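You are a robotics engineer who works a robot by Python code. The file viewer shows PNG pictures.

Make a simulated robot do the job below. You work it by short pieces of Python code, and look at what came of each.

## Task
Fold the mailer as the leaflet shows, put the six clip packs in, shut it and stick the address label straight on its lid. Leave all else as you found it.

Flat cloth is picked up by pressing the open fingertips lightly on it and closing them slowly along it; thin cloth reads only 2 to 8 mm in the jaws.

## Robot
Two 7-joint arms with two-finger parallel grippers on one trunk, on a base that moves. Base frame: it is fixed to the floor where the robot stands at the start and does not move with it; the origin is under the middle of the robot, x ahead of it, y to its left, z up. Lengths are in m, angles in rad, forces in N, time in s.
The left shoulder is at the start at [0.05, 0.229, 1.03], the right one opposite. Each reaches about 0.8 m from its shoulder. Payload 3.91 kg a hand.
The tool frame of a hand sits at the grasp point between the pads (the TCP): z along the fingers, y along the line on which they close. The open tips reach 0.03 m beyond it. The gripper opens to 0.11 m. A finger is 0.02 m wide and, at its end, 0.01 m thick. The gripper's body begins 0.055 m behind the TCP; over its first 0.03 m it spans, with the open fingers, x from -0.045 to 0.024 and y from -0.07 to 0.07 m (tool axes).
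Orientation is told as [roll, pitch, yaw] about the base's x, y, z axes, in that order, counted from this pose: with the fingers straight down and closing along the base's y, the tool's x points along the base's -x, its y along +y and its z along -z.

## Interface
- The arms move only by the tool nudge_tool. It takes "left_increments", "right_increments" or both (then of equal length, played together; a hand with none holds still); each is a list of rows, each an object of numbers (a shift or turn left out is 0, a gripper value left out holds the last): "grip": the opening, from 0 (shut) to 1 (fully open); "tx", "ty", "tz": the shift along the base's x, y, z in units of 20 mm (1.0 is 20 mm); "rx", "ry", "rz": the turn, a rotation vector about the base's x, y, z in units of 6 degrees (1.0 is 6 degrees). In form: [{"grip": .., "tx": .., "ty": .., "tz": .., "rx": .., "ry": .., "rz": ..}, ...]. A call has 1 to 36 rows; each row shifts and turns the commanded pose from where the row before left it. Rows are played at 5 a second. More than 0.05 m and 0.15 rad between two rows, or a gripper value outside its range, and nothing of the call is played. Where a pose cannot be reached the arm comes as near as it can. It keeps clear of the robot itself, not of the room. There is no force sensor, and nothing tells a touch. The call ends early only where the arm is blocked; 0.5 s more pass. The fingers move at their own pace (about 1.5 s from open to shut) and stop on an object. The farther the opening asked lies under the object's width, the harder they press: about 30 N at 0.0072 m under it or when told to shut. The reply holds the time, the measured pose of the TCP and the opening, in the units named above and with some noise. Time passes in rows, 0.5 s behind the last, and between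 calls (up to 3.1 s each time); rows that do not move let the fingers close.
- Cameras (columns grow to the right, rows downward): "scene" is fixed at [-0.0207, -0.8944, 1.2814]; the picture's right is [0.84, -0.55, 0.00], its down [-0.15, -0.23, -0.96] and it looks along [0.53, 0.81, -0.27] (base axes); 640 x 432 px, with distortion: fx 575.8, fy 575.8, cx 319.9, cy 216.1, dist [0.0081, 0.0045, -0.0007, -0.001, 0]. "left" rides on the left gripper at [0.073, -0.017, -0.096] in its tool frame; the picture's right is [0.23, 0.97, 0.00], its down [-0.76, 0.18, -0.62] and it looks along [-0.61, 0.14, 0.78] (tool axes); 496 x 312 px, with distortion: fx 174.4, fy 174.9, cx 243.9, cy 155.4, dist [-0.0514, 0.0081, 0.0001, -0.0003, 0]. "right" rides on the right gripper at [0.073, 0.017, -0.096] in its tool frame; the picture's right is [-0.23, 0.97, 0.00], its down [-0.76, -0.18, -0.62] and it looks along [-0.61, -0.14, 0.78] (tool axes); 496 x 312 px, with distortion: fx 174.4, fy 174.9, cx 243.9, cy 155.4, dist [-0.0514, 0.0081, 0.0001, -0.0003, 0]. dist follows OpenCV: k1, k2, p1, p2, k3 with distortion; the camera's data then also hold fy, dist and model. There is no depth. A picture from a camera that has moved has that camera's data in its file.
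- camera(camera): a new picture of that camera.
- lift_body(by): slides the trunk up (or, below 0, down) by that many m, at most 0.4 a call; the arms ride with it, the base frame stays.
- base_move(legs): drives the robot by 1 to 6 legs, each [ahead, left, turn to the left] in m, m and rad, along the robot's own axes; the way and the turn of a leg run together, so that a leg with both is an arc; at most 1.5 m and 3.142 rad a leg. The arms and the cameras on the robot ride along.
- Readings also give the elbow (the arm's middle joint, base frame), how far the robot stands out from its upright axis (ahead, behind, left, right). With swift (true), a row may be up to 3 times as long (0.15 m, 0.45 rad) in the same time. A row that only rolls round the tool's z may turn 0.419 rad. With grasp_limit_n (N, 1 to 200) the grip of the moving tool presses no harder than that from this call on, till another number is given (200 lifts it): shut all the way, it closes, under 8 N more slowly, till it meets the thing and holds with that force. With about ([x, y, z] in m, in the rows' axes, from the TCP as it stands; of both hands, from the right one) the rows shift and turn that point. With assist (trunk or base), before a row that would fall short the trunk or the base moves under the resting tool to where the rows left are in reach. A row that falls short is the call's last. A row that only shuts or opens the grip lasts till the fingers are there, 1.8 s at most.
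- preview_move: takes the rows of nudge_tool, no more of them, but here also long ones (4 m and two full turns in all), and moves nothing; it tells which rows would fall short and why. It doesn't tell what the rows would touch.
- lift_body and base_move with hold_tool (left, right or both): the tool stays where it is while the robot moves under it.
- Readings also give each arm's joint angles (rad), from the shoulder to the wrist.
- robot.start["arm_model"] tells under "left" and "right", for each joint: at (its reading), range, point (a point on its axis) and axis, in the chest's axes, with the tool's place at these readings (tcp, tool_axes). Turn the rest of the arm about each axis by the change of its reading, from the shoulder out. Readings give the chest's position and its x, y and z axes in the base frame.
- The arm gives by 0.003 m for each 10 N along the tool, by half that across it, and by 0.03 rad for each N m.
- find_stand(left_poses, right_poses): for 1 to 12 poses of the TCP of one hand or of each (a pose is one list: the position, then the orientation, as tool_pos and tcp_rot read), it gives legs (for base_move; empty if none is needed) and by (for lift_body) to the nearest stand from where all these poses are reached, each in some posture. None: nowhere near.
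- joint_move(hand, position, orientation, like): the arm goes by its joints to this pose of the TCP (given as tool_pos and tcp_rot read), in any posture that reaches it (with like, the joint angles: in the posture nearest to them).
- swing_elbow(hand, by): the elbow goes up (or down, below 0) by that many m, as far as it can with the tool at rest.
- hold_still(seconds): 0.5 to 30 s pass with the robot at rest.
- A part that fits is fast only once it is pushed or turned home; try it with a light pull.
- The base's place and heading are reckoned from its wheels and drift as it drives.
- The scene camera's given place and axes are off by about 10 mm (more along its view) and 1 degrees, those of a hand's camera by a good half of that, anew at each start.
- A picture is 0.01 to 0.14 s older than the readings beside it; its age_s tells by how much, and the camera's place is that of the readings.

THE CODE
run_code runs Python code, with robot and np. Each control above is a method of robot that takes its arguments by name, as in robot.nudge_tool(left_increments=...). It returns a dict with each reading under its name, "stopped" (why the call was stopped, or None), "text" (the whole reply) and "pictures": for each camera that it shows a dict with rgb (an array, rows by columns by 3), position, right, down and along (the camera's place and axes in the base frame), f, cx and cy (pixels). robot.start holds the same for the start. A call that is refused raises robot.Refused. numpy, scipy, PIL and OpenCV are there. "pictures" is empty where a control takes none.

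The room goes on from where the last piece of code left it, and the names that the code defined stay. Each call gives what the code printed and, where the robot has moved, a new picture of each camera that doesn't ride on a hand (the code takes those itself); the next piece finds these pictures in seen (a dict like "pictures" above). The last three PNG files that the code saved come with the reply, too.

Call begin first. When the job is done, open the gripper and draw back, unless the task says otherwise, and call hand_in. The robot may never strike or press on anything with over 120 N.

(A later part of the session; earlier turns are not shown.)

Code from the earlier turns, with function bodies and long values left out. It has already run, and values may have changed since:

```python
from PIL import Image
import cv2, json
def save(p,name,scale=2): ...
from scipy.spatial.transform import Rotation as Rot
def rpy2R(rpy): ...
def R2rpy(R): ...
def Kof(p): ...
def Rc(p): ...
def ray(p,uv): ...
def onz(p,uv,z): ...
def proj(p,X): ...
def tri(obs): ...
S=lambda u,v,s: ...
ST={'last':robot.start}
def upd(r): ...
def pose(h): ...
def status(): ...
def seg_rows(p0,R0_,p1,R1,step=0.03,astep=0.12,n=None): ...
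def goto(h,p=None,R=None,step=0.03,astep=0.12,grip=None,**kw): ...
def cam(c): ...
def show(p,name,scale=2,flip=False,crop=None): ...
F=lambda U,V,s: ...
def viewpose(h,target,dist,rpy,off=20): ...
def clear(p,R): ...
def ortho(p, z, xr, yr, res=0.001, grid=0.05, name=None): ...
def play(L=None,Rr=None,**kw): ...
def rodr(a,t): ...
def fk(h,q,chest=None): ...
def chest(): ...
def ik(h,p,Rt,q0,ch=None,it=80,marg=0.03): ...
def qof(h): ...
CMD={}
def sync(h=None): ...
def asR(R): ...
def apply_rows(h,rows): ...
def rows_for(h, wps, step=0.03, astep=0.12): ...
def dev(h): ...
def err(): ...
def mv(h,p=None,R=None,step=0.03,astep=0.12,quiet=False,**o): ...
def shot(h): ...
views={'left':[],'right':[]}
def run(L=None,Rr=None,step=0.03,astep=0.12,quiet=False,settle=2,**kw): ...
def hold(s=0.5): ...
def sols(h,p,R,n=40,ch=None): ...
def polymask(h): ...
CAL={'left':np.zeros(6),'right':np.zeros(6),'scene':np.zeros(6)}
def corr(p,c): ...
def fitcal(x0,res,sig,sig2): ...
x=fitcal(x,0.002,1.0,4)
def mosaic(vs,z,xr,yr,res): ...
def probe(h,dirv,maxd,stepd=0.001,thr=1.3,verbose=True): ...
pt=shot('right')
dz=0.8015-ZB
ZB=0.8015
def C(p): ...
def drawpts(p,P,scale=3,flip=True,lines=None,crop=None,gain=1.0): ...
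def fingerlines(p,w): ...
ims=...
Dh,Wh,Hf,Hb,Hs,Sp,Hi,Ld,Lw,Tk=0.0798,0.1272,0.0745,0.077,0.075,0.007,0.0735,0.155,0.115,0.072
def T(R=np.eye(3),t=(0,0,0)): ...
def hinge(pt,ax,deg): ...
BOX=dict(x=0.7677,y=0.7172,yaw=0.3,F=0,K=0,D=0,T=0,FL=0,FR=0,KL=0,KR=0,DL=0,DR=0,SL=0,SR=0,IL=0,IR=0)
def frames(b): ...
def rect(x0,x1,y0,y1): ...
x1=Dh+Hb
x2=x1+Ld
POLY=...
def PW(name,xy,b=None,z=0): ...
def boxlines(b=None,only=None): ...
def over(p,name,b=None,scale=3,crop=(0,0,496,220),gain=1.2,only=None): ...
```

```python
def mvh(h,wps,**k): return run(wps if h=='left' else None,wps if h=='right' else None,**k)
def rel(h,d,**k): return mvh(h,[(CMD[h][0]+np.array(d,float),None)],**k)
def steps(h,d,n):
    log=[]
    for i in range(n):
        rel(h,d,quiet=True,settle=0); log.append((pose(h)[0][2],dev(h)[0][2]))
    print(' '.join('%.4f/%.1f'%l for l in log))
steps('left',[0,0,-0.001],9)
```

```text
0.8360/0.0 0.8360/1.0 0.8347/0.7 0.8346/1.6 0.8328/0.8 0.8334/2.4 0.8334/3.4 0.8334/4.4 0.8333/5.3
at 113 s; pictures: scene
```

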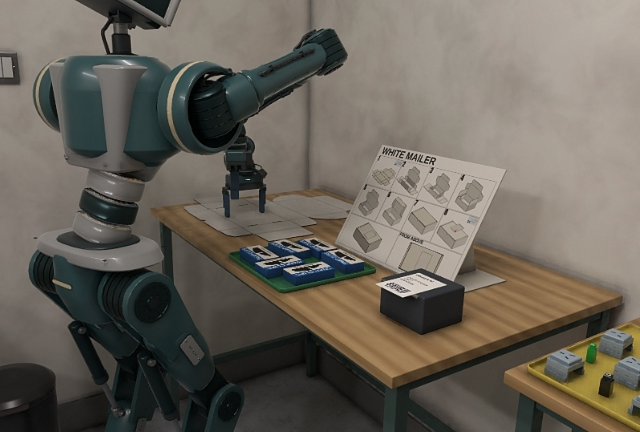

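```python
rel('left',[0,0,0.0015])
rel('left',[-0.06,-0.0125,0],step=0.01)
rel('left',[-0.06,-0.0125,0],step=0.01)
rel('left',[0,0,0.10])
mv('right',[0.62,0.52,0.98],[0,0,10])
v1=shot('left'); v2=shot('right')
BOX.update(x=0.7677-0.12,y=0.7172-0.025)
over(v1,'a.png',scale=2); over(v2,'b.png',scale=2)
```

```text
L [0.7593 0.7186 0.8334] dev [-0.7 -1.4  3.9] [ 0.1 -0.1  0.1] w 0.11 | R [0.6    0.4438 0.961 ] dev [0.  3.8 1. ] [-0.3  0.3  0.4] w 0.0 |  elbL y 0.7926
L [0.699  0.7065 0.8331] dev [-1.  -1.   3.6] [ 0.  -0.1  0. ] w 0.1101 | R [0.6003 0.4437 0.9609] dev [0.3 3.7 0.9] [-0.2  0.2  0.1] w 0.0 |  elbL y 0.8338
L [0.6389 0.6929 0.8324] dev [-1.1 -2.1  2.9] [-0.1 -0.6  0.2] w 0.1101 | R [0.6003 0.4438 0.9609] dev [0.3 3.8 0.9] [-0.2  0.2  0.1] w 0.0 |  elbL y 0.8593
L [0.6378 0.6934 0.9332] dev [-2.2 -1.6  3.7] [0.  0.  0.1] w 0.1101 | R [0.6004 0.4439 0.9609] dev [0.4 3.9 0.9] [-0.3  0.3  0.3] w 0.0 |  elbL y 0.873
L [0.6378 0.6934 0.933 ] dev [-2.2 -1.6  3.5] [0.  0.  0.1] w 0.1101 | R [0.6192 0.5234 0.9807] dev [-0.8  3.4  0.7] [-0.2 -0.   0.3] w 0.0 |  elbL y 0.8691
at 120 s; pictures: scene, a.png, b.png
```

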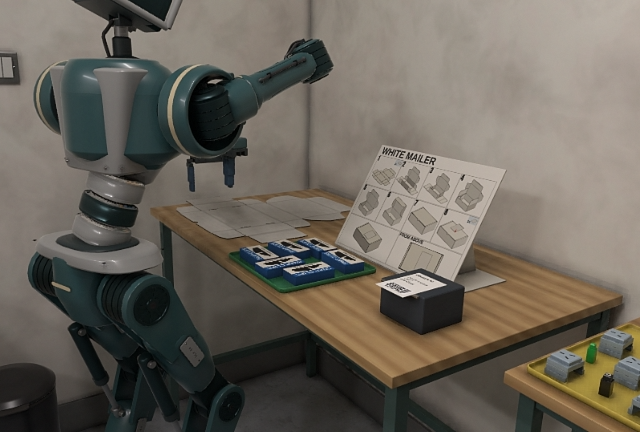

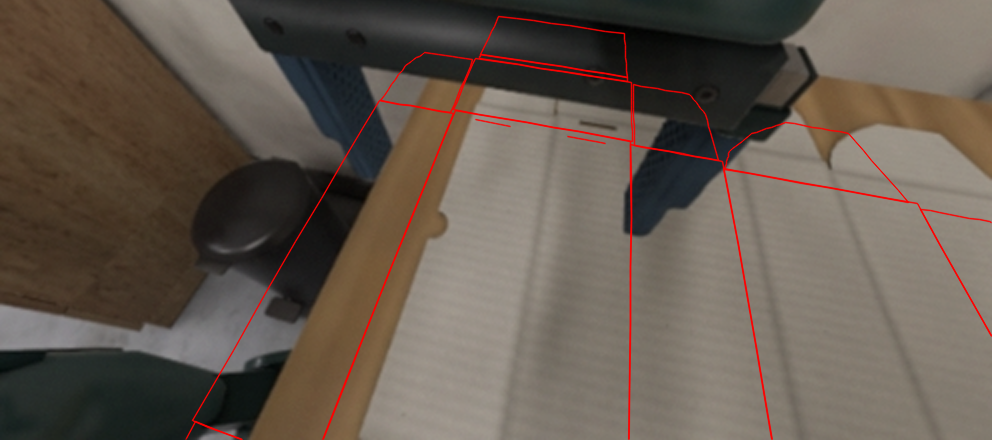

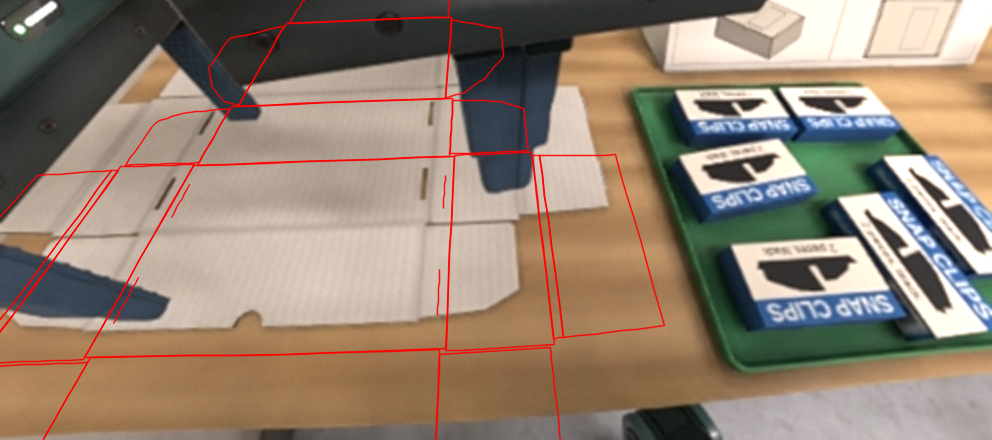

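```python
mv('right',[0.60,0.44,0.98],[0,0,-10],quiet=True)
for p in ([0.76,0.72,0.86],[0.76,0.72,0.85],[0.70,0.7075,0.85],[0.64,0.695,0.85],[0.64,0.695,0.84],[0.70,0.7075,0.84],[0.76,0.72,0.84],[0.76,0.72,0.85]):
    mv('left',p,quiet=True); a=dev('left')[0]; hold(1.0); print(p,a.round(1),dev('left')[0].round(1),ST['last']['chest position'])
```

```text
[0.76, 0.72, 0.86] [-0.9 -2.2  3.2] [-1.  -2.3  3.5] [0.2955, 0.369, 1.1779]
[0.76, 0.72, 0.85] [-1.7 -0.1  4. ] [-1.7 -0.4  4. ] [0.2955, 0.369, 1.1779]
[0.7, 0.7075, 0.85] [-1.  -1.1  2.1] [-0.9 -0.9  2. ] [0.2955, 0.369, 1.1779]
[0.64, 0.695, 0.85] [ 0.5 -1.1  2.2] [ 0.8 -1.   2.3] [0.2945, 0.3693, 1.183]
[0.64, 0.695, 0.84] [-1.6 -0.3  2. ] [-1.6 -0.2  2.2] [0.2945, 0.3693, 1.183]
[0.7, 0.7075, 0.84] [-0.7 -0.8 -0.2] [-0.7 -0.7 -0.1] [0.2945, 0.3693, 1.183]
[0.76, 0.72, 0.84] [-2.  -0.7  0.1] [-2.  -0.4  0.1] [0.2945, 0.3693, 1.183]
[0.76, 0.72, 0.85] [-2.6 -0.4 -1. ] [-2.5 -0.6 -1. ] [0.2945, 0.3693, 1.183]
at 138 s; pictures: scene
```

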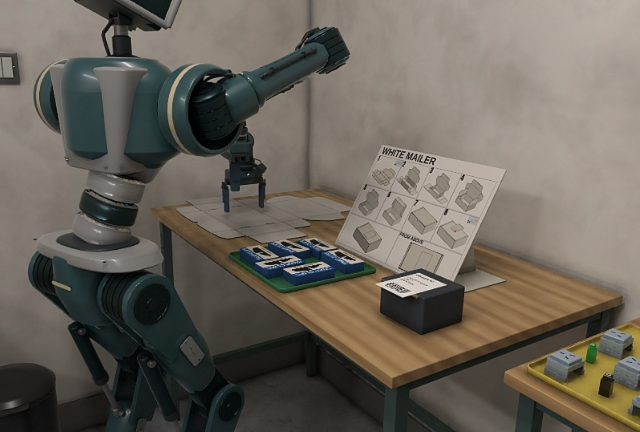

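```python
CMD['left']=(CMD['left'][0]+np.array([-1.3,-0.4,1.3])/1000,CMD['left'][1])
CMD['right']=(CMD['right'][0]+np.array([0.5,3.5,1.3])/1000,CMD['right'][1])
DEVLOG={'left':[],'right':[]}
mv('left',[0.74,0.715,0.84],[0,0,90])
mv('left',[0.74,0.715,0.827],step=0.004)
rel('left',[-0.045,-0.01,0],step=0.008)
v1=shot('left')
rel('left',[-0.045,-0.01,0],step=0.008)
rel('left',[0,0,0.11])
mv('left',[0.66,0.70,0.96],[0,0,170])
v1=shot('left')
ortho(C(v1),ZB,(0.45,0.85),(0.35,1.05),res=0.0007,name='a.png');
```

```text
L [0.7375 0.7131 0.8378] dev [-2.5 -1.9 -2.2] [ 0.  -0.1  0. ] w 0.1101 | R [0.6012 0.4423 0.9813] dev [ 0.7 -1.2 -0. ] [-0.2 -0.   0.1] w 0.0 |  elbL y 0.8121
L [0.7399 0.7148 0.8331] dev [-0.1 -0.2  6.1] [0.  0.  0.1] w 0.1101 | R [0.5996 0.4422 0.9816] dev [-0.9 -1.3  0.3] [-0.2 -0.   0.1] w 0.0 |  elbL y 0.8073
L [0.6969 0.7054 0.8321] dev [1.9 0.4 5.1] [ 0.1 -0.1  0.1] w 0.1096 | R [0.6001 0.4423 0.9817] dev [-0.4 -1.2  0.4] [-0.2 -0.   0.1] w 0.0 |  elbL y 0.8336
L [0.6521 0.6944 0.8334] dev [ 2.1 -0.6  6.4] [ 0.  -0.1  0.1] w 0.1093 | R [0.6021 0.4422 0.9828] dev [ 1.6 -1.3  1.5] [-0.2 -0.   0.1] w 0.0 |  elbL y 0.8568
L [0.6474 0.695  0.9375] dev [-2.6  0.   0.5] [ 0.  -0.1  0.1] w 0.11 | R [0.6023 0.4426 0.9828] dev [ 1.8 -0.9  1.5] [-0.2 -0.   0.1] w 0.0 |  elbL y 0.8663
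L [0.658  0.6985 0.9604] dev [-2.  -1.5  0.4] [-0.1  0.  -0.1] w 0.11 | R [0.6022 0.4426 0.9826] dev [ 1.7 -0.9  1.3] [-0.2 -0.   0.1] w 0.0 |  elbL y 0.8666
at 147 s; pictures: scene, a.png
```

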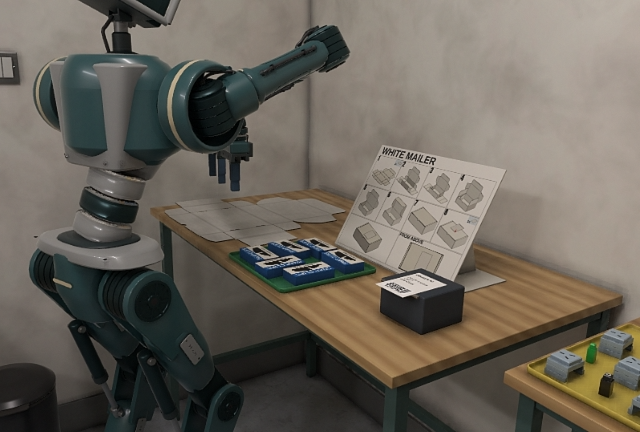

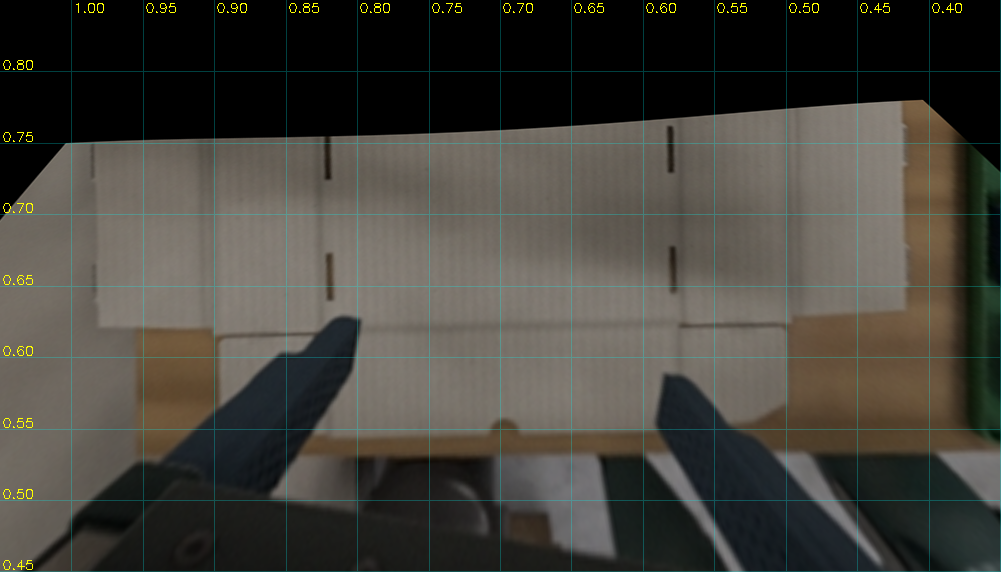

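```python
ZB=0.8025; ZT=0.8003
BOX.update(x=0.7005,y=0.6995,yaw=1.2)
def BF(p,b=None):
    b=b or BOX; return np.array([b['x'],b['y'],0])+Rot.from_euler('z',b['yaw'],degrees=True).apply([p[0],p[1],0])+[0,0,ZB+p[2]]
def BR(rpy,b=None):
    b=b or BOX; return Rot.from_euler('z',b['yaw'],degrees=True).as_matrix()@asR(rpy)
def tip(pt,R,off=(0,0,0.03)):
    R=asR(R); return np.array(pt)-R@np.array(off,float),R
def prev(L=None,Rr=None,step=0.05,astep=0.15):
    a={}
    for h,w in (('left',L),('right',Rr)):
        if w:
            p0,Ra=CMD[h]; rows=[]
            for k in w:
                p=p0 if k[0] is None else np.array(k[0],float); R=Ra if k[1] is None else asR(k[1]); rows+=seg_rows(p0,Ra,p,R,n=1); p0,Ra=p,R
            a[h+'_increments']=rows
    if len(a)==2:
        n=max(len(v) for v in a.values())
        for k in a: a[k]=a[k]+[{}]*(n-len(a[k]))
    print(robot.preview_move(**a)['text'])
Rl=BR([0,0,0])
prev(L=[([0.6,0.78,0.93],[0,0,90]),tip(BF([-0.17,0.05,0.05]),Rl),tip(BF([-0.17,0.05,0.0]),Rl),tip(BF([-0.06,0.05,0.04]),Rl)])
Rh=BR([0,0,-180])
prev(Rr=[([0.68,0.55,0.95],[0,0,-100]),tip(BF([0.03,-0.085,0.05]),Rh),tip(BF([0.03,-0.085,0.0]),Rh)])
over(v1,'a.png',scale=2)
```

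```text
every row is in reach
every row is in reach
at 147 s; pictures: scene, a.png
```

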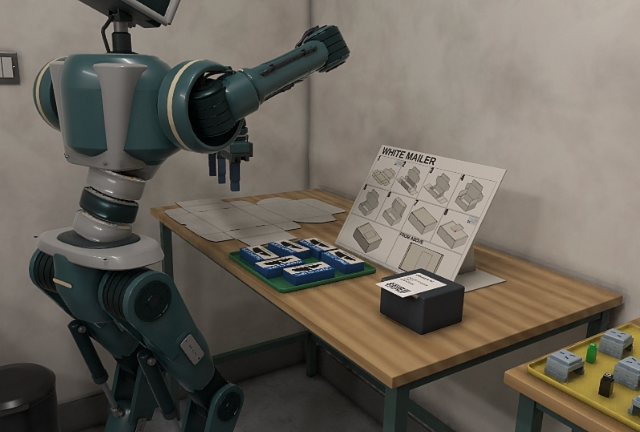

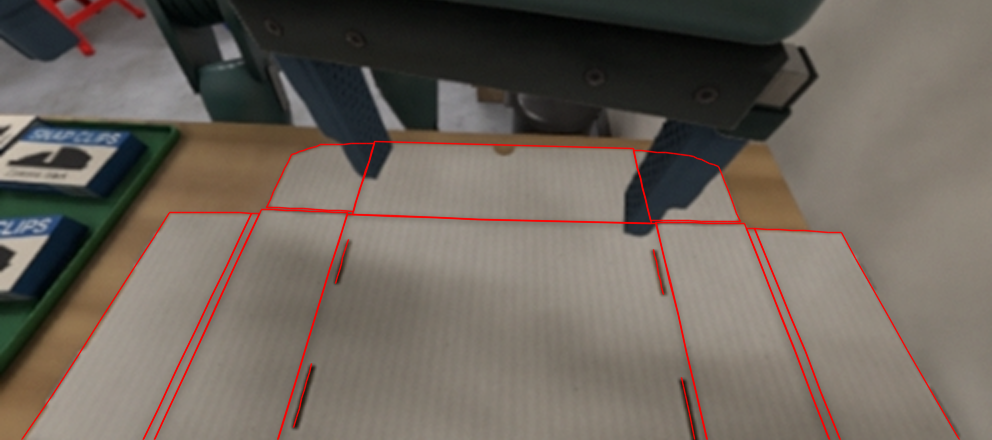

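```python
mv('left',[0.77,0.70,0.86],[0,0,90],quiet=True)
mv('left',[0.77,0.70,0.838],quiet=True)
mv('left',[0.77,0.70,0.828],step=0.004)
rel('left',[-0.13,-0.01,0],step=0.006)
rel('left',[0,0,0.11],quiet=True)
mv('left',[0.63,0.70,0.96],[0,0,170],quiet=True)
v1=shot('left')
ortho(C(v1),ZB,(0.45,0.8),(0.35,1.05),res=0.0007,name='a.png');
```

```text
L [0.7693 0.6974 0.8338] dev [-0.7 -2.6  5.8] [0.1 0.  0.1] w 0.11 | R [0.6016 0.4422 0.9827] dev [ 1.1 -1.3  1.4] [-0.2 -0.   0.1] w 0.0 |  elbL y 0.7783
L [0.6409 0.6871 0.8336] dev [ 0.9 -2.9  5.6] [0.1 0.  0. ] w 0.1099 | R [0.6022 0.4422 0.9828] dev [ 1.7 -1.3  1.5] [-0.2 -0.   0.1] w 0.0 |  elbL y 0.8565
at 161 s; pictures: scene, a.png
```

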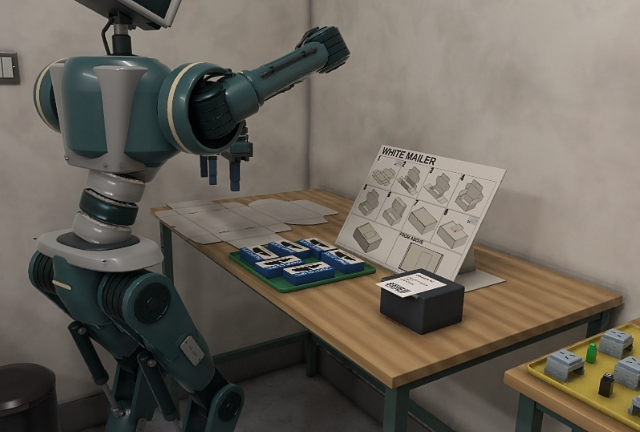

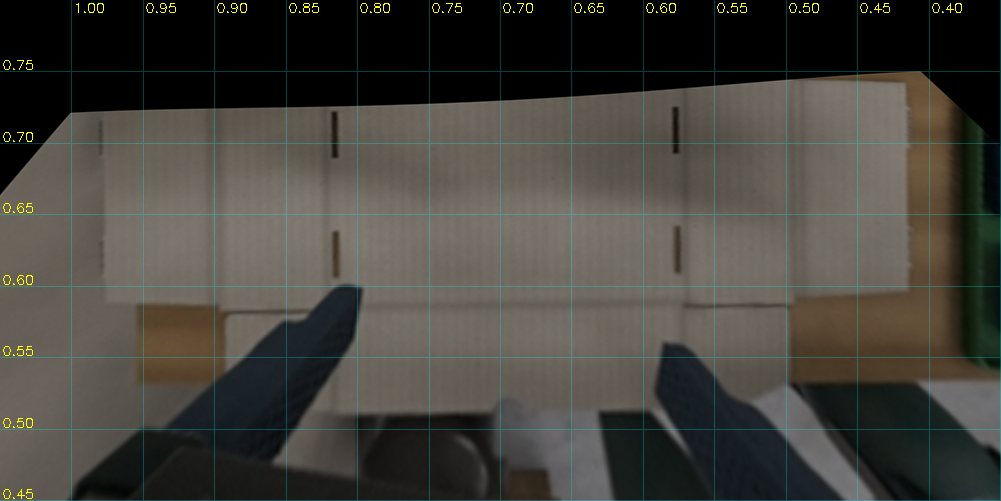

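```python
BOX.update(x=0.6655,y=0.696,yaw=0.8)
TH=0.002
mv('left',[0.55,0.76,0.95],[0,0,90],grip=0,quiet=True)
Rl=BR([0,-30,0])
EO=(-0.01,0,0.03)   # front edge of the shut tips
def fw_tip(th,s=0.023,y=0.03,tilt=30):
    t=np.radians(th); a=np.radians(tilt); n=np.array([-np.sin(t),0,-np.cos(t)])*TH
    if th<=90-tilt: return np.array([-Dh-Hf*np.cos(t),y,Hf*np.sin(t)])+n+s*np.array([np.sin(a),0,-np.cos(a)])
    r=Hf-s; return np.array([-Dh-r*np.cos(t),y,r*np.sin(t)])+n
p0=fw_tip(0)
mvh('left',[tip(BF(p0+[-0.025,0,0.07]),Rl,EO)]); status()
Rh=BR([0,0,-180])
mvh('right',[([0.68,0.55,0.95],[0,0,-100],dict(grip=1)),tip(BF([0.05,-0.025,0.06]),Rh),tip(BF([0.05,-0.025,0.008]),Rh)])
mvh('right',[tip(BF([0.05,-0.025,-0.004]),Rh)],step=0.004)
mvh('left',[tip(BF(p0+[-0.02,0,0.0]),Rl,EO),tip(BF(p0+[-0.004,0,0.0]),Rl,EO)],step=0.015)
v1=shot('left'); over(v1,'a.png',scale=2); status()
```

```text
L [0.472  0.7216 0.8702] dev [-1.6 -1.7 -1.4] [ 0.4 -0.1  0.1] w 0.0001 | R [0.6023 0.4425 0.9826] dev [ 1.8 -1.   1.3] [-0.2 -0.   0.1] w 0.0 |  elbL y 0.8986
left [0.472  0.7216 0.8702] [  0.5 -30.1   0.7] w 0.0001 q [1.241, 1.473, -1.99, 2.506, -2.719, 0.862, -2.094] elb [0.1731, 0.8986, 1.1612]
right [0.6023 0.4425 0.9826] [-0.2 -0.1 -9.9] w 0.0 q [2.025, 0.354, -2.039, 2.183, -1.361, 1.1, -0.894] elb [0.7154, 0.2022, 1.3071]
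t 167.5 stopped None base [0.2937, 0.3689, 0.402] chest [0.2942, 0.3691, 1.1845]
L [0.4722 0.7218 0.8704] dev [-1.4 -1.5 -1.2] [ 0.3 -0.   0.2] w 0.0001 | R [0.7168 0.6678 0.8401] dev [ 1.  -3.9 -0.4] [0.1 0.  0.1] w 0.1102 |  elbL y 0.8973
L [0.4717 0.7211 0.8706] dev [-1.9 -2.2 -1. ] [ 0.3 -0.   0.2] w 0.0001 | R [0.7155 0.6693 0.8333] dev [-0.3 -2.4  4.8] [ 0.  -0.   0.1] w 0.1102 |  elbL y 0.8988
L [0.4932 0.7213 0.8012] dev [-1.4 -2.3 -0.4] [ 0.3 -0.   0.2] w 0.0001 | R [0.7157 0.6698 0.8333] dev [-0.1 -1.9  4.8] [ 0.  -0.1  0.1] w 0.1101 |  elbL y 0.8836
left [0.4932 0.7213 0.8012] [  0.4 -30.    0.8] w 0.0001 q [0.365, 1.276, -1.201, 2.286, -2.819, 0.853, -2.192] elb [0.1792, 0.8836, 1.0827]
right [0.7157 0.6698 0.8333] [   0.     0.1 -179.1] w 0.1101 q [1.415, -0.342, -2.066, 0.644, -1.297, 1.19, 1.356] elb [0.6413, 0.397, 1.1273]
t 177.6 stopped None base [0.2937, 0.3689, 0.402] chest [0.2941, 0.3679, 1.1823]
at 178 s; pictures: scene, a.png
```

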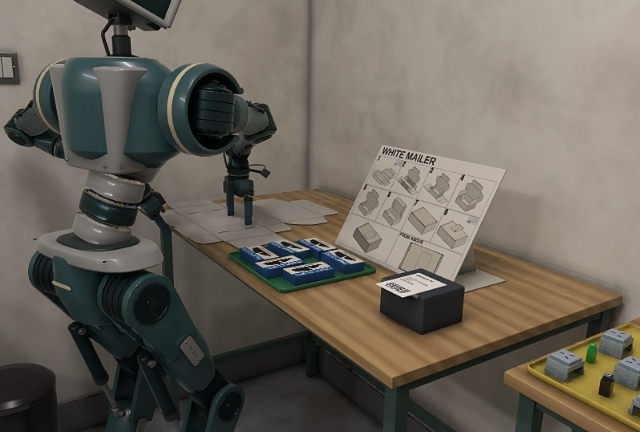

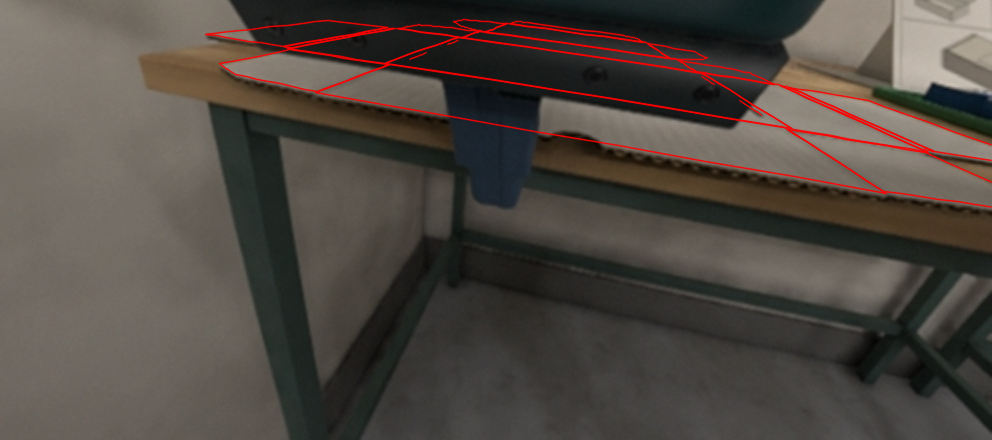

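```python
ZB=0.803; TH=0.003
mvh('left',[tip(BF(fw_tip(th)),Rl,EO) for th in range(0,46,5)],step=0.01)
v1=shot('left'); BOX['F']=45; over(v1,'a.png',scale=2)
mvh('left',[tip(BF(fw_tip(th)),Rl,EO) for th in range(50,101,5)],step=0.01)
v1=shot('left'); BOX['F']=100; over(v1,'b.png',scale=2)
mvh('left',[tip(BF(fw_tip(100)+[-0.07,0,0.03]),Rl,EO)],step=0.01)
v1=shot('left'); v2=shot('right'); BOX['F']=80; over(v1,'c.png',scale=2,only=['F','FL','FR','B'])
```

```text
L [0.5151 0.7219 0.8541] dev [-3.2 -2.  -0.5] [0.5 0.3 0.2] w 0.0001 | R [0.7176 0.669  0.8344] dev [ 1.8 -2.7  5.9] [ 0.  -0.3 -0.5] w 0.1101 |  elbL y 0.8897
L [0.5653 0.7223 0.8769] dev [-2.3 -2.3  1.7] [0.1 0.4 0.1] w 0.0001 | R [0.7184 0.6701 0.8333] dev [ 2.6 -1.6  4.8] [ 0.  -0.4 -0. ] w 0.1099 |  elbL y 0.8885
NOTE ['left hand out of reach, approached as far as the arm can: row 8 (row 8: joint 4 at its end (1 is at the shoulder); short by 0.003 m and 0.0 rad)']
left [0.5013 0.7217 0.902 ] [  0.2 -30.    0.9] w 0.0001 q [0.548, 1.424, -1.073, 2.508, -2.47, 1.005, -2.278] elb [0.1703, 0.8958, 1.135]
right [0.7183 0.6701 0.8332] [   0.1    0.4 -179.2] w 0.1099 q [1.415, -0.344, -2.068, 0.637, -1.299, 1.19, 1.354] elb [0.6388, 0.3985, 1.1276]
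t 185.0 stopped None base [0.2937, 0.3689, 0.402] chest [0.2944, 0.3682, 1.1823]
Traceback (most recent call last):
  File "code32", line 7, in <module>
    mvh('left',[tip(BF(fw_tip(100)+[-0.07,0,0.03]),Rl,EO)],step=0.01)
    ~~~^^^^^^^^^^^^^^^^^^^^^^^^^^^^^^^^^^^^^^^^^^^^^^^^^^^^^^^^^^^^^^
  File "code25", line 2, in mvh
    def mvh(h,wps,**k): return run(wps if h=='left' else None,wps if h=='right' else None,**k)
                               ~~~^^^^^^^^^^^^^^^^^^^^^^^^^^^^^^^^^^^^^^^^^^^^^^^^^^^^^^^^^^^^
  File "code17", line 10, in run
    sync(); status(); raise RuntimeError('move fell short / blocked')
                      ^^^^^^^^^^^^^^^^^^^^^^^^^^^^^^^^^^^^^^^^^^^^^^^
RuntimeError: move fell short / blocked
at 185 s; pictures: scene, a.png, b.png
```

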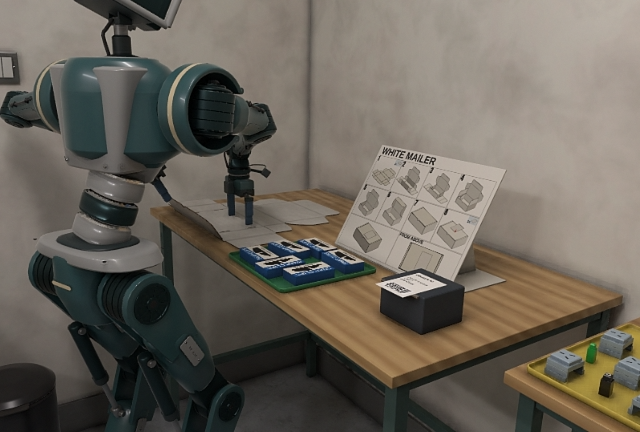

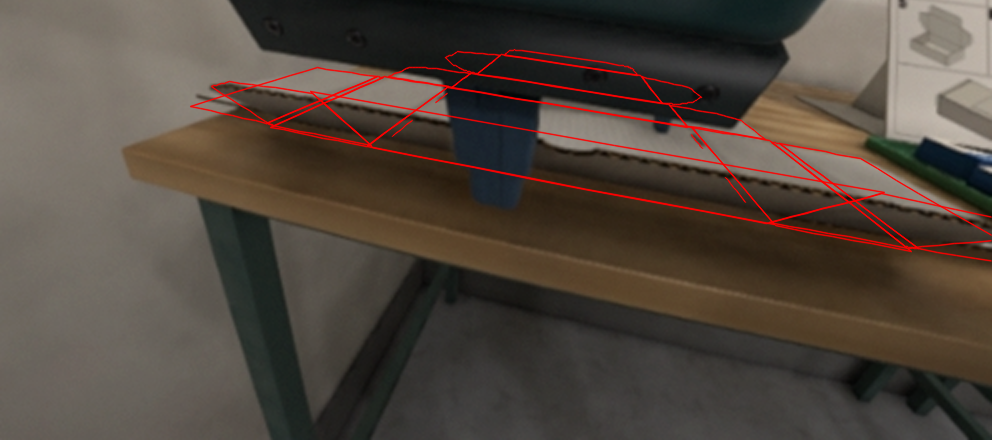

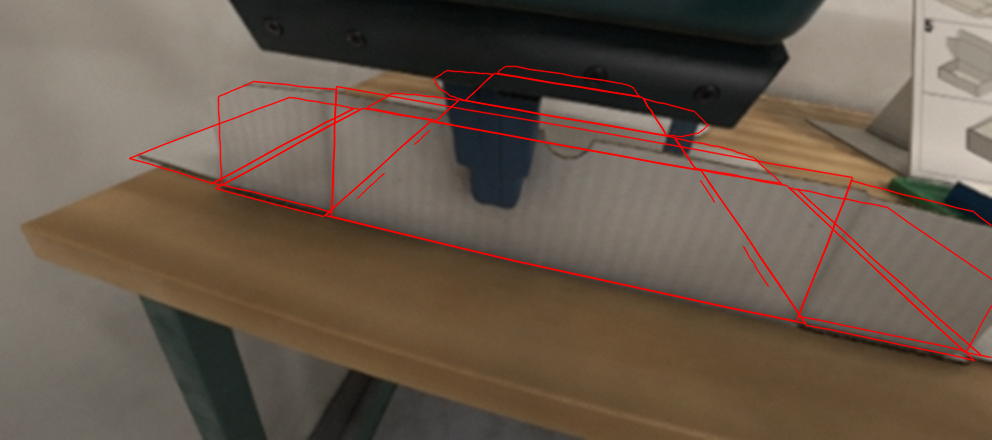

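```python
v1=shot('left'); v2=shot('right')
def multi(p,name,key,vals,only,scale=2,crop=(0,0,496,220),gain=1.3):
    Ls=[]
    for a in vals:
        b=dict(BOX); b[key]=a; Ls+=boxlines(b,only)[:-4]
    Image.fromarray(np.ascontiguousarray(drawpts(p,[],scale,flip=p['hand']!='scene',lines=Ls,crop=crop,gain=gain))).save(name)
multi(v1,'a.png','F',[40,55,70,85],['F'])
show(v2,'b.png',2,True)
```

```text
at 185 s; pictures: a.png, b.png
```

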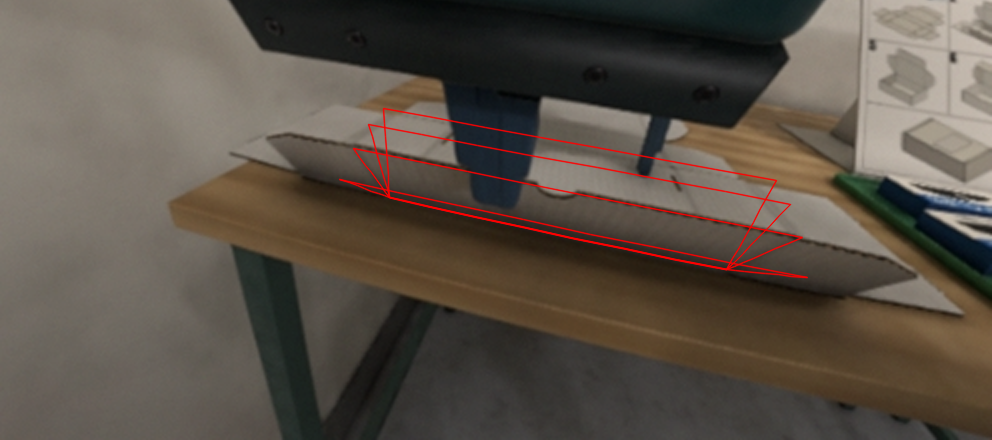

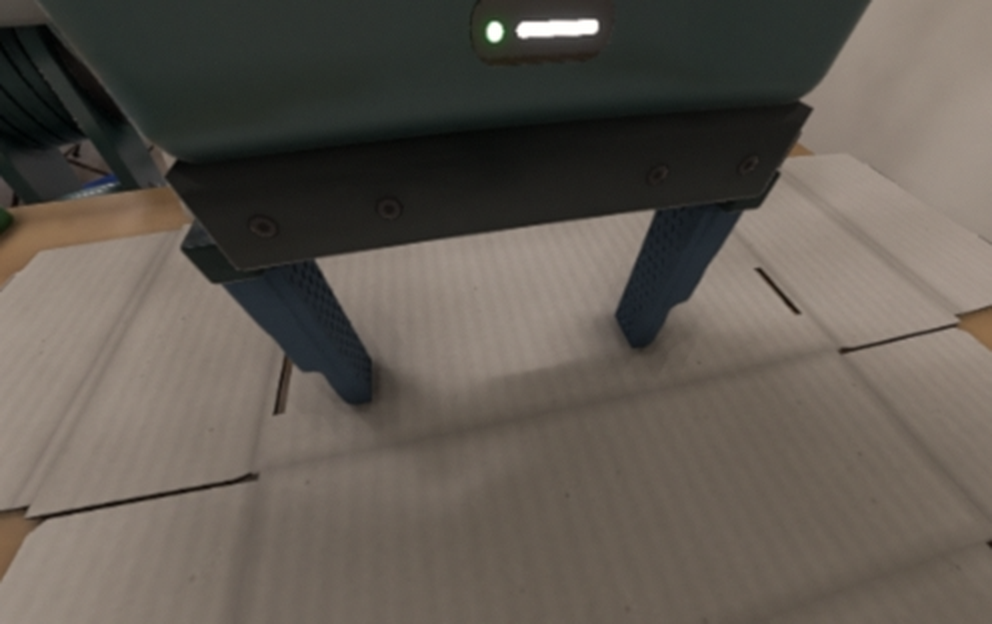

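```python
CMD['right']=tip(BF([0.05,-0.025,-0.004]),Rh)
def fold_front(th0,th1,wait=0):
    mvh('left',[tip(BF(fw_tip(th0-12)),Rl,EO)]+[tip(BF(fw_tip(th)),Rl,EO) for th in np.arange(th0,th1+1,5)],step=0.012)
    if wait: hold(wait)
    va=shot('left')
    mvh('left',[tip(BF(fw_tip(th)),Rl,EO) for th in np.arange(th1,64,-10)]+[tip(BF(fw_tip(100)+[-0.062,0,0.02]),Rl,EO)],step=0.015)
    return va,shot('left')
va,vb=fold_front(60,135)
multi(va,'a.png','F',[135],['F']); multi(vb,'b.png','F',[60,70,80,90,100],['F'])
```

```text
L [0.5937 0.727  0.8684] dev [-2.2  2.   5.9] [ 0.1 -0.4 -0.4] w 0.0001 | R [0.7182 0.6701 0.8332] dev [ 2.4 -1.6  4.2] [ 0.1 -0.4  0.1] w 0.1099 |  elbL y 0.8821
L [0.5033 0.7245 0.8964] dev [-2.3  0.7  1.2] [ 0.1 -0.1 -0.3] w 0.0001 | R [0.7182 0.6701 0.8332] dev [ 2.4 -1.6  4.2] [ 0.  -0.3  0. ] w 0.1099 |  elbL y 0.8937
at 193 s; pictures: scene, a.png, b.png
```

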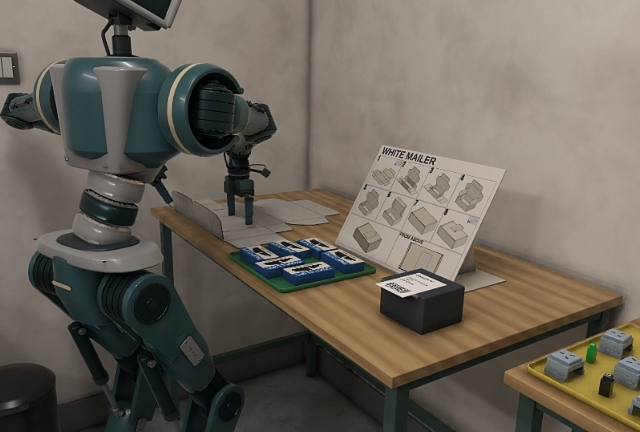

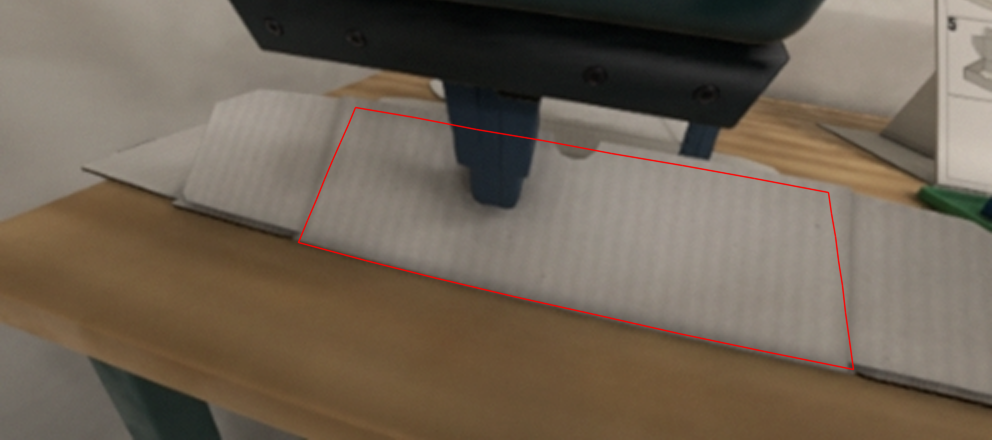

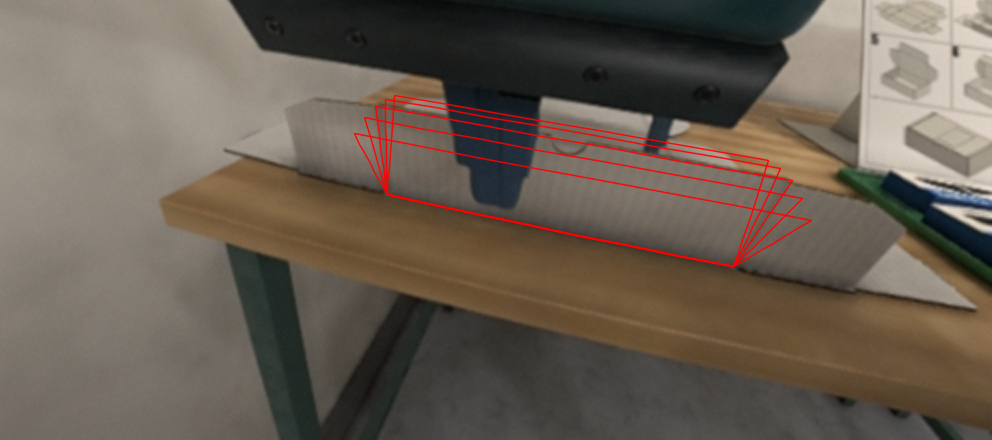

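```python
va,vb=fold_front(81,141)
multi(va,'a.png','F',[130,140],['F'])
mvh('right',[(CMD['right'][0]+[0,0,0.1],None),([0.66,0.46,0.96],[0,0,-250])],quiet=True)
v2=shot('right'); multi(vb,'b.png','F',[80,90,100],['F']); multi(v2,'c.png','F',[80,90,100],['F','B'],scale=3,crop=(100,0,400,170))
```

```text
L [0.5988 0.7281 0.8633] dev [-1.   3.   4.6] [ 0.3 -0.4 -0.3] w 0.0001 | R [0.7181 0.6701 0.8332] dev [ 2.3 -1.6  4.2] [ 0.  -0.4 -0. ] w 0.1099 |  elbL y 0.8826
L [0.5052 0.7262 0.894 ] dev [-0.4  2.4 -1.2] [-0.   0.  -0.4] w 0.0001 | R [0.7181 0.6701 0.8332] dev [ 2.3 -1.6  4.2] [ 0.  -0.3 -0. ] w 0.1099 |  elbL y 0.8943
at 203 s; pictures: scene, a.png, b.png, c.png
```

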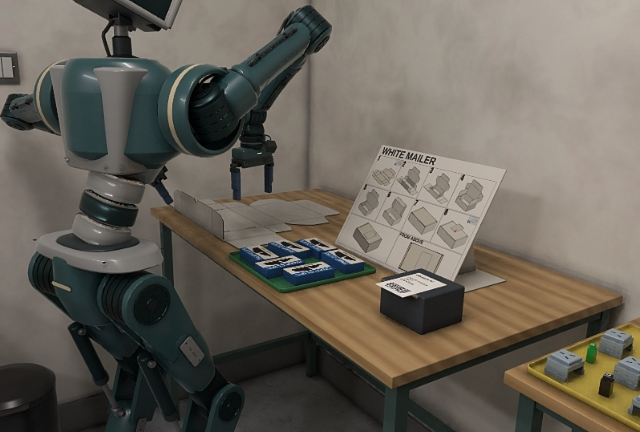

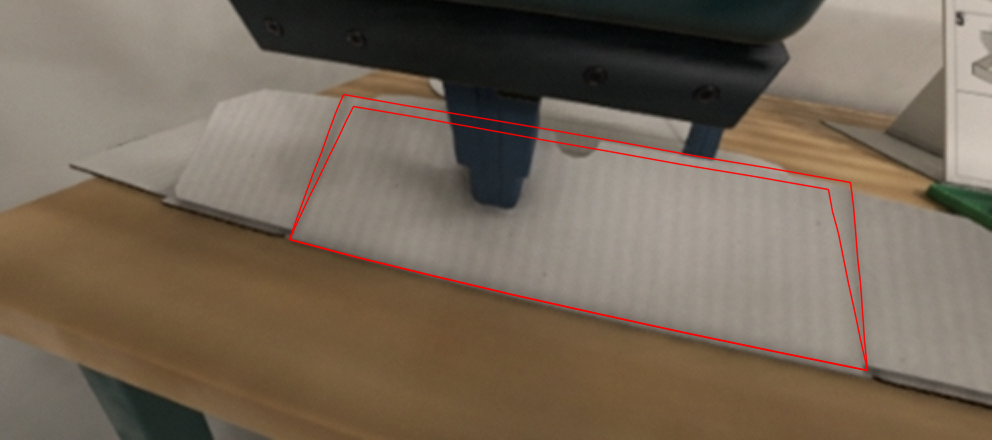

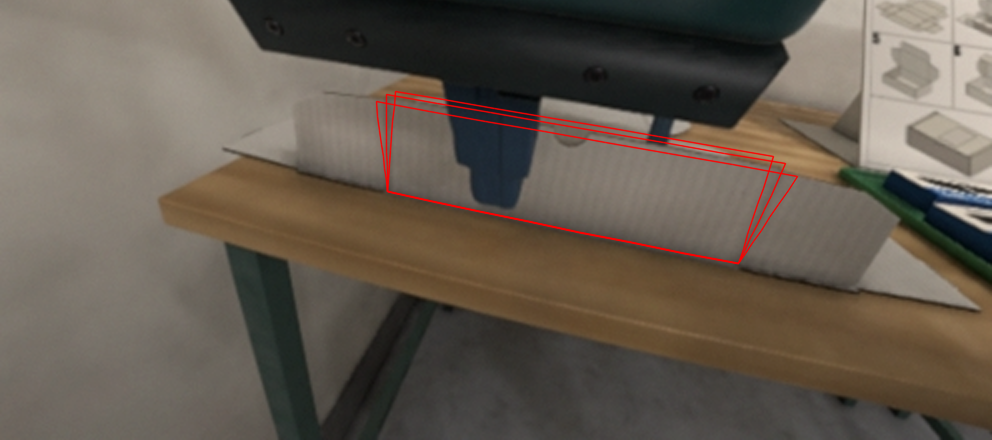

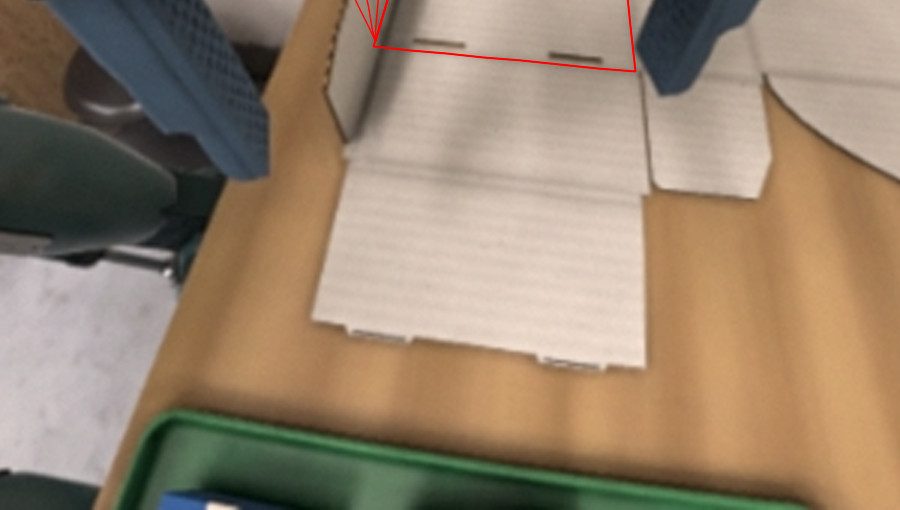

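```python
BOX['F']=90
def Rax(ax,deg): return Rot.from_euler(ax,deg,degrees=True).as_matrix()
Rg=BR([0,0,90])
mvh('left',[([0.53,0.73,0.93],[0,-15,20]),(BF([-Dh-0.0015,0.02,0.14]),Rg,dict(grip=0.4)),(BF([-Dh-0.0015,0.02,0.05]),Rg)])
v1=shot('left'); over(v1,'a.png',scale=2,only=['F','B','FL'])
def grip(h,g,**k):
    r=play([{'grip':float(g)}] if h=='left' else None,[{'grip':float(g)}] if h=='right' else None,**k); print(h,'width',r[h+'_width']); return r
grip('left',0)
rel('left',[-0.03,0.02,0.001],step=0.01)
BOX.update(x=0.6355,y=0.716)
def RS(down,yaw): return Rax('z',yaw)@Rax('x',90-down)@asR([0,0,-90])
mvh('right',[([0.70,0.46,0.96],[0,0,-170]),([0.76,0.46,0.96],[0,0,-90]),([0.84,0.47,0.93],RS(45,-10),dict(grip=0))])
v2=shot('right'); over(v2,'b.png',scale=2); status()
```

```text
L [0.5863 0.717  0.8546] dev [2.4 2.1 1.6] [-0.1 -0.1 -0.3] w 0.0444 | R [0.6599 0.4575 0.9587] dev [-0.1 -2.5 -1.3] [-0.  -0.2  0.3] w 0.1101 |  elbL y 0.8671
left width 0.0027
L [0.5532 0.7368 0.8547] dev [-0.7  1.9  0.7] [-0.1 -0.1 -0.4] w 0.0025 | R [0.66   0.4575 0.9587] dev [ 0.  -2.5 -1.3] [-0.  -0.2  0.3] w 0.1101 |  elbL y 0.8802
L [0.5535 0.7367 0.8547] dev [-0.4  1.8  0.7] [-0.1 -0.1 -0.3] w 0.0025 | R [0.8392 0.4667 0.9269] dev [-0.8 -3.3 -3.1] [0.3 0.1 0.3] w 0.0001 |  elbL y 0.8819
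left [0.5535 0.7367 0.8547] [-0.1  0.1 90.5] w 0.0025 q [0.82, 0.963, -1.124, 2.018, -2.018, 1.566, -1.005] elb [0.2907, 0.8819, 1.0562]
right [0.8392 0.4667 0.9269] [ -0.2  45.3 -99.9] w 0.0001 q [1.573, 0.812, -1.95, 1.7, -1.433, 0.417, -0.243] elb [0.7198, 0.073, 1.1716]
t 217.1 stopped None base [0.2937, 0.3689, 0.402] chest [0.2951, 0.368, 1.1784]
at 217 s; pictures: scene, a.png, b.png
```

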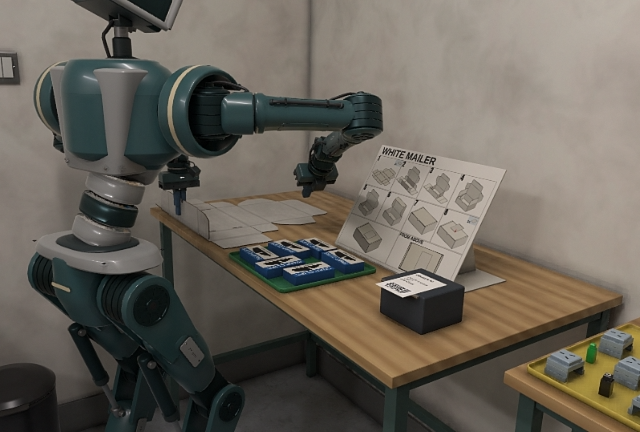

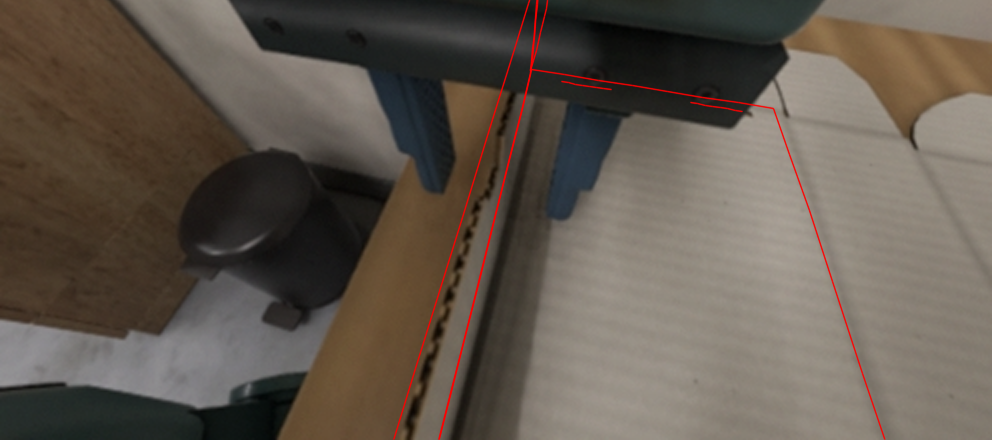

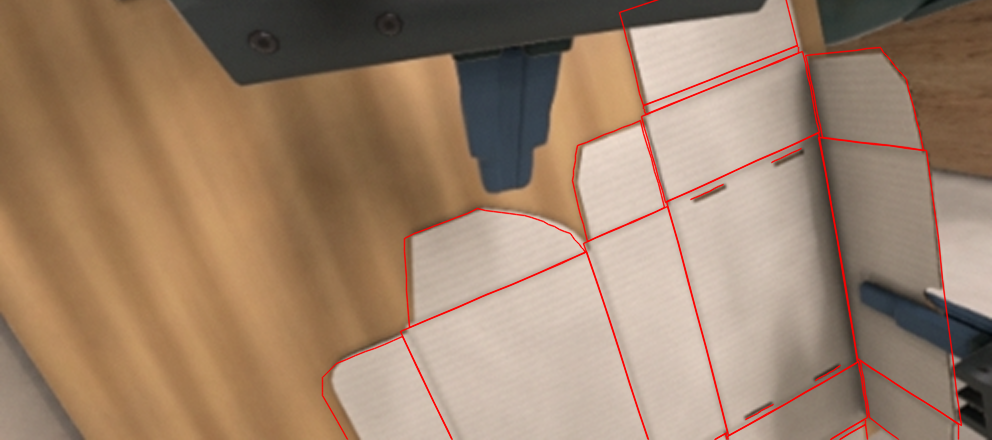

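```python
def about(pR,pt,ax,deg):
    Q=rodr(np.array(ax,float)/np.linalg.norm(ax),np.radians(deg)); return (np.array(pt)+Q@(pR[0]-np.array(pt)),Q@pR[1])
G0=CMD['left']; piv=BF([-Dh,0,0]); yax=BF([0,1,0])-BF([0,0,0])
mvh('left',[about(G0,piv,yax,-a) for a in range(5,31,5)])
v2=shot('right'); show(v2,'a.png',2,True); v1=shot('left'); show(v1,'b.png',2,True)
```

```text
L [0.5282 0.737  0.8484] dev [-0.4  2.5  2. ] [-0.1 -0.1 -0.2] w 0.0025 | R [0.8393 0.4668 0.9272] dev [-0.7 -3.2 -2.8] [0.2 0.1 0.3] w 0.0001 |  elbL y 0.8877
at 219 s; pictures: scene, a.png, b.png
```

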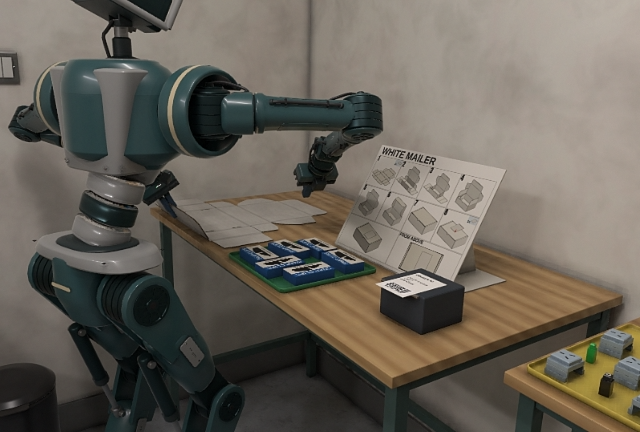

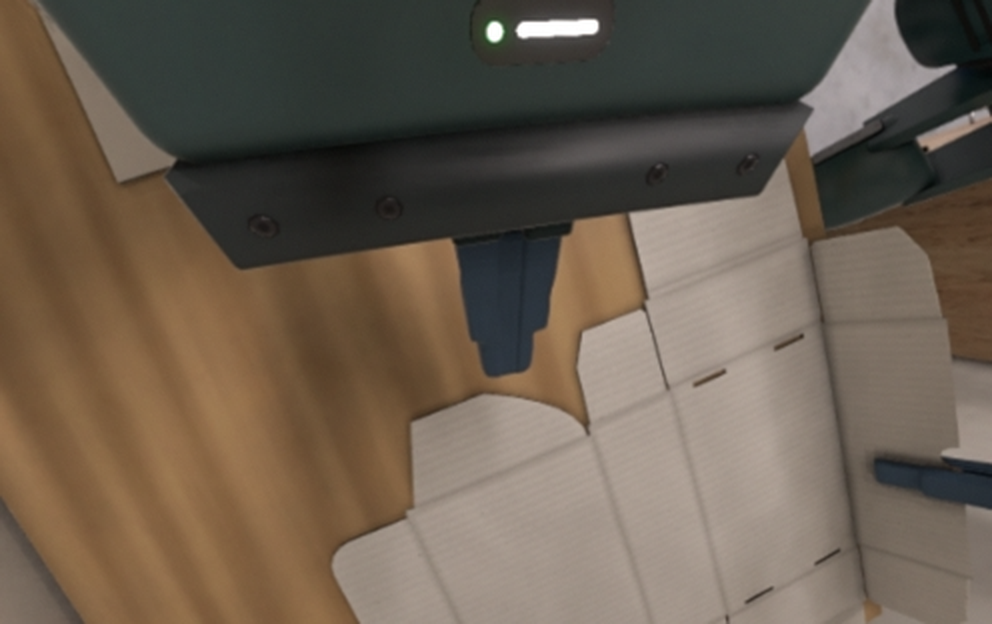

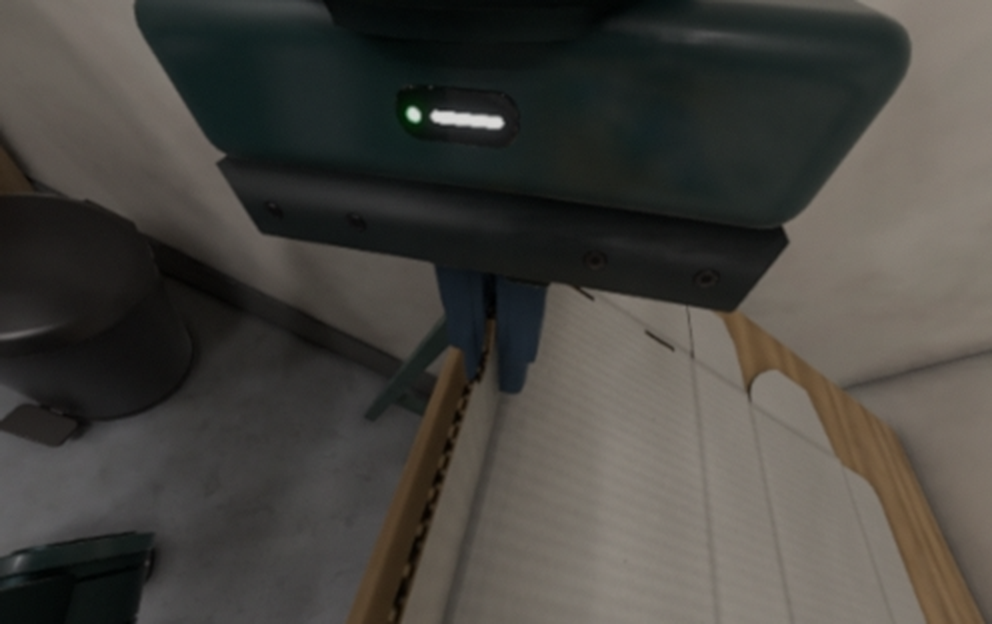

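```python
mvh('left',[about(G0,piv,yax,-a) for a in range(25,-1,-5)],quiet=True)
xax=BF([1,0,0])-BF([0,0,0]); piv2=BF([-Dh,0.199,0])
mvh('left',[about(G0,piv2,xax,-a) for a in range(4,17,4)])
v2=shot('right'); show(v2,'a.png',2,True); v1=shot('left'); show(v1,'b.png',2,True)
```

```text
L [0.5531 0.7576 0.9034] dev [-0.5  1.7  2. ] [ 0.2 -0.5 -0.1] w 0.0025 | R [0.8392 0.4667 0.9272] dev [-0.8 -3.3 -2.8] [0.2 0.1 0.3] w 0.0001 |  elbL y 0.8932
at 223 s; pictures: scene, a.png, b.png
```

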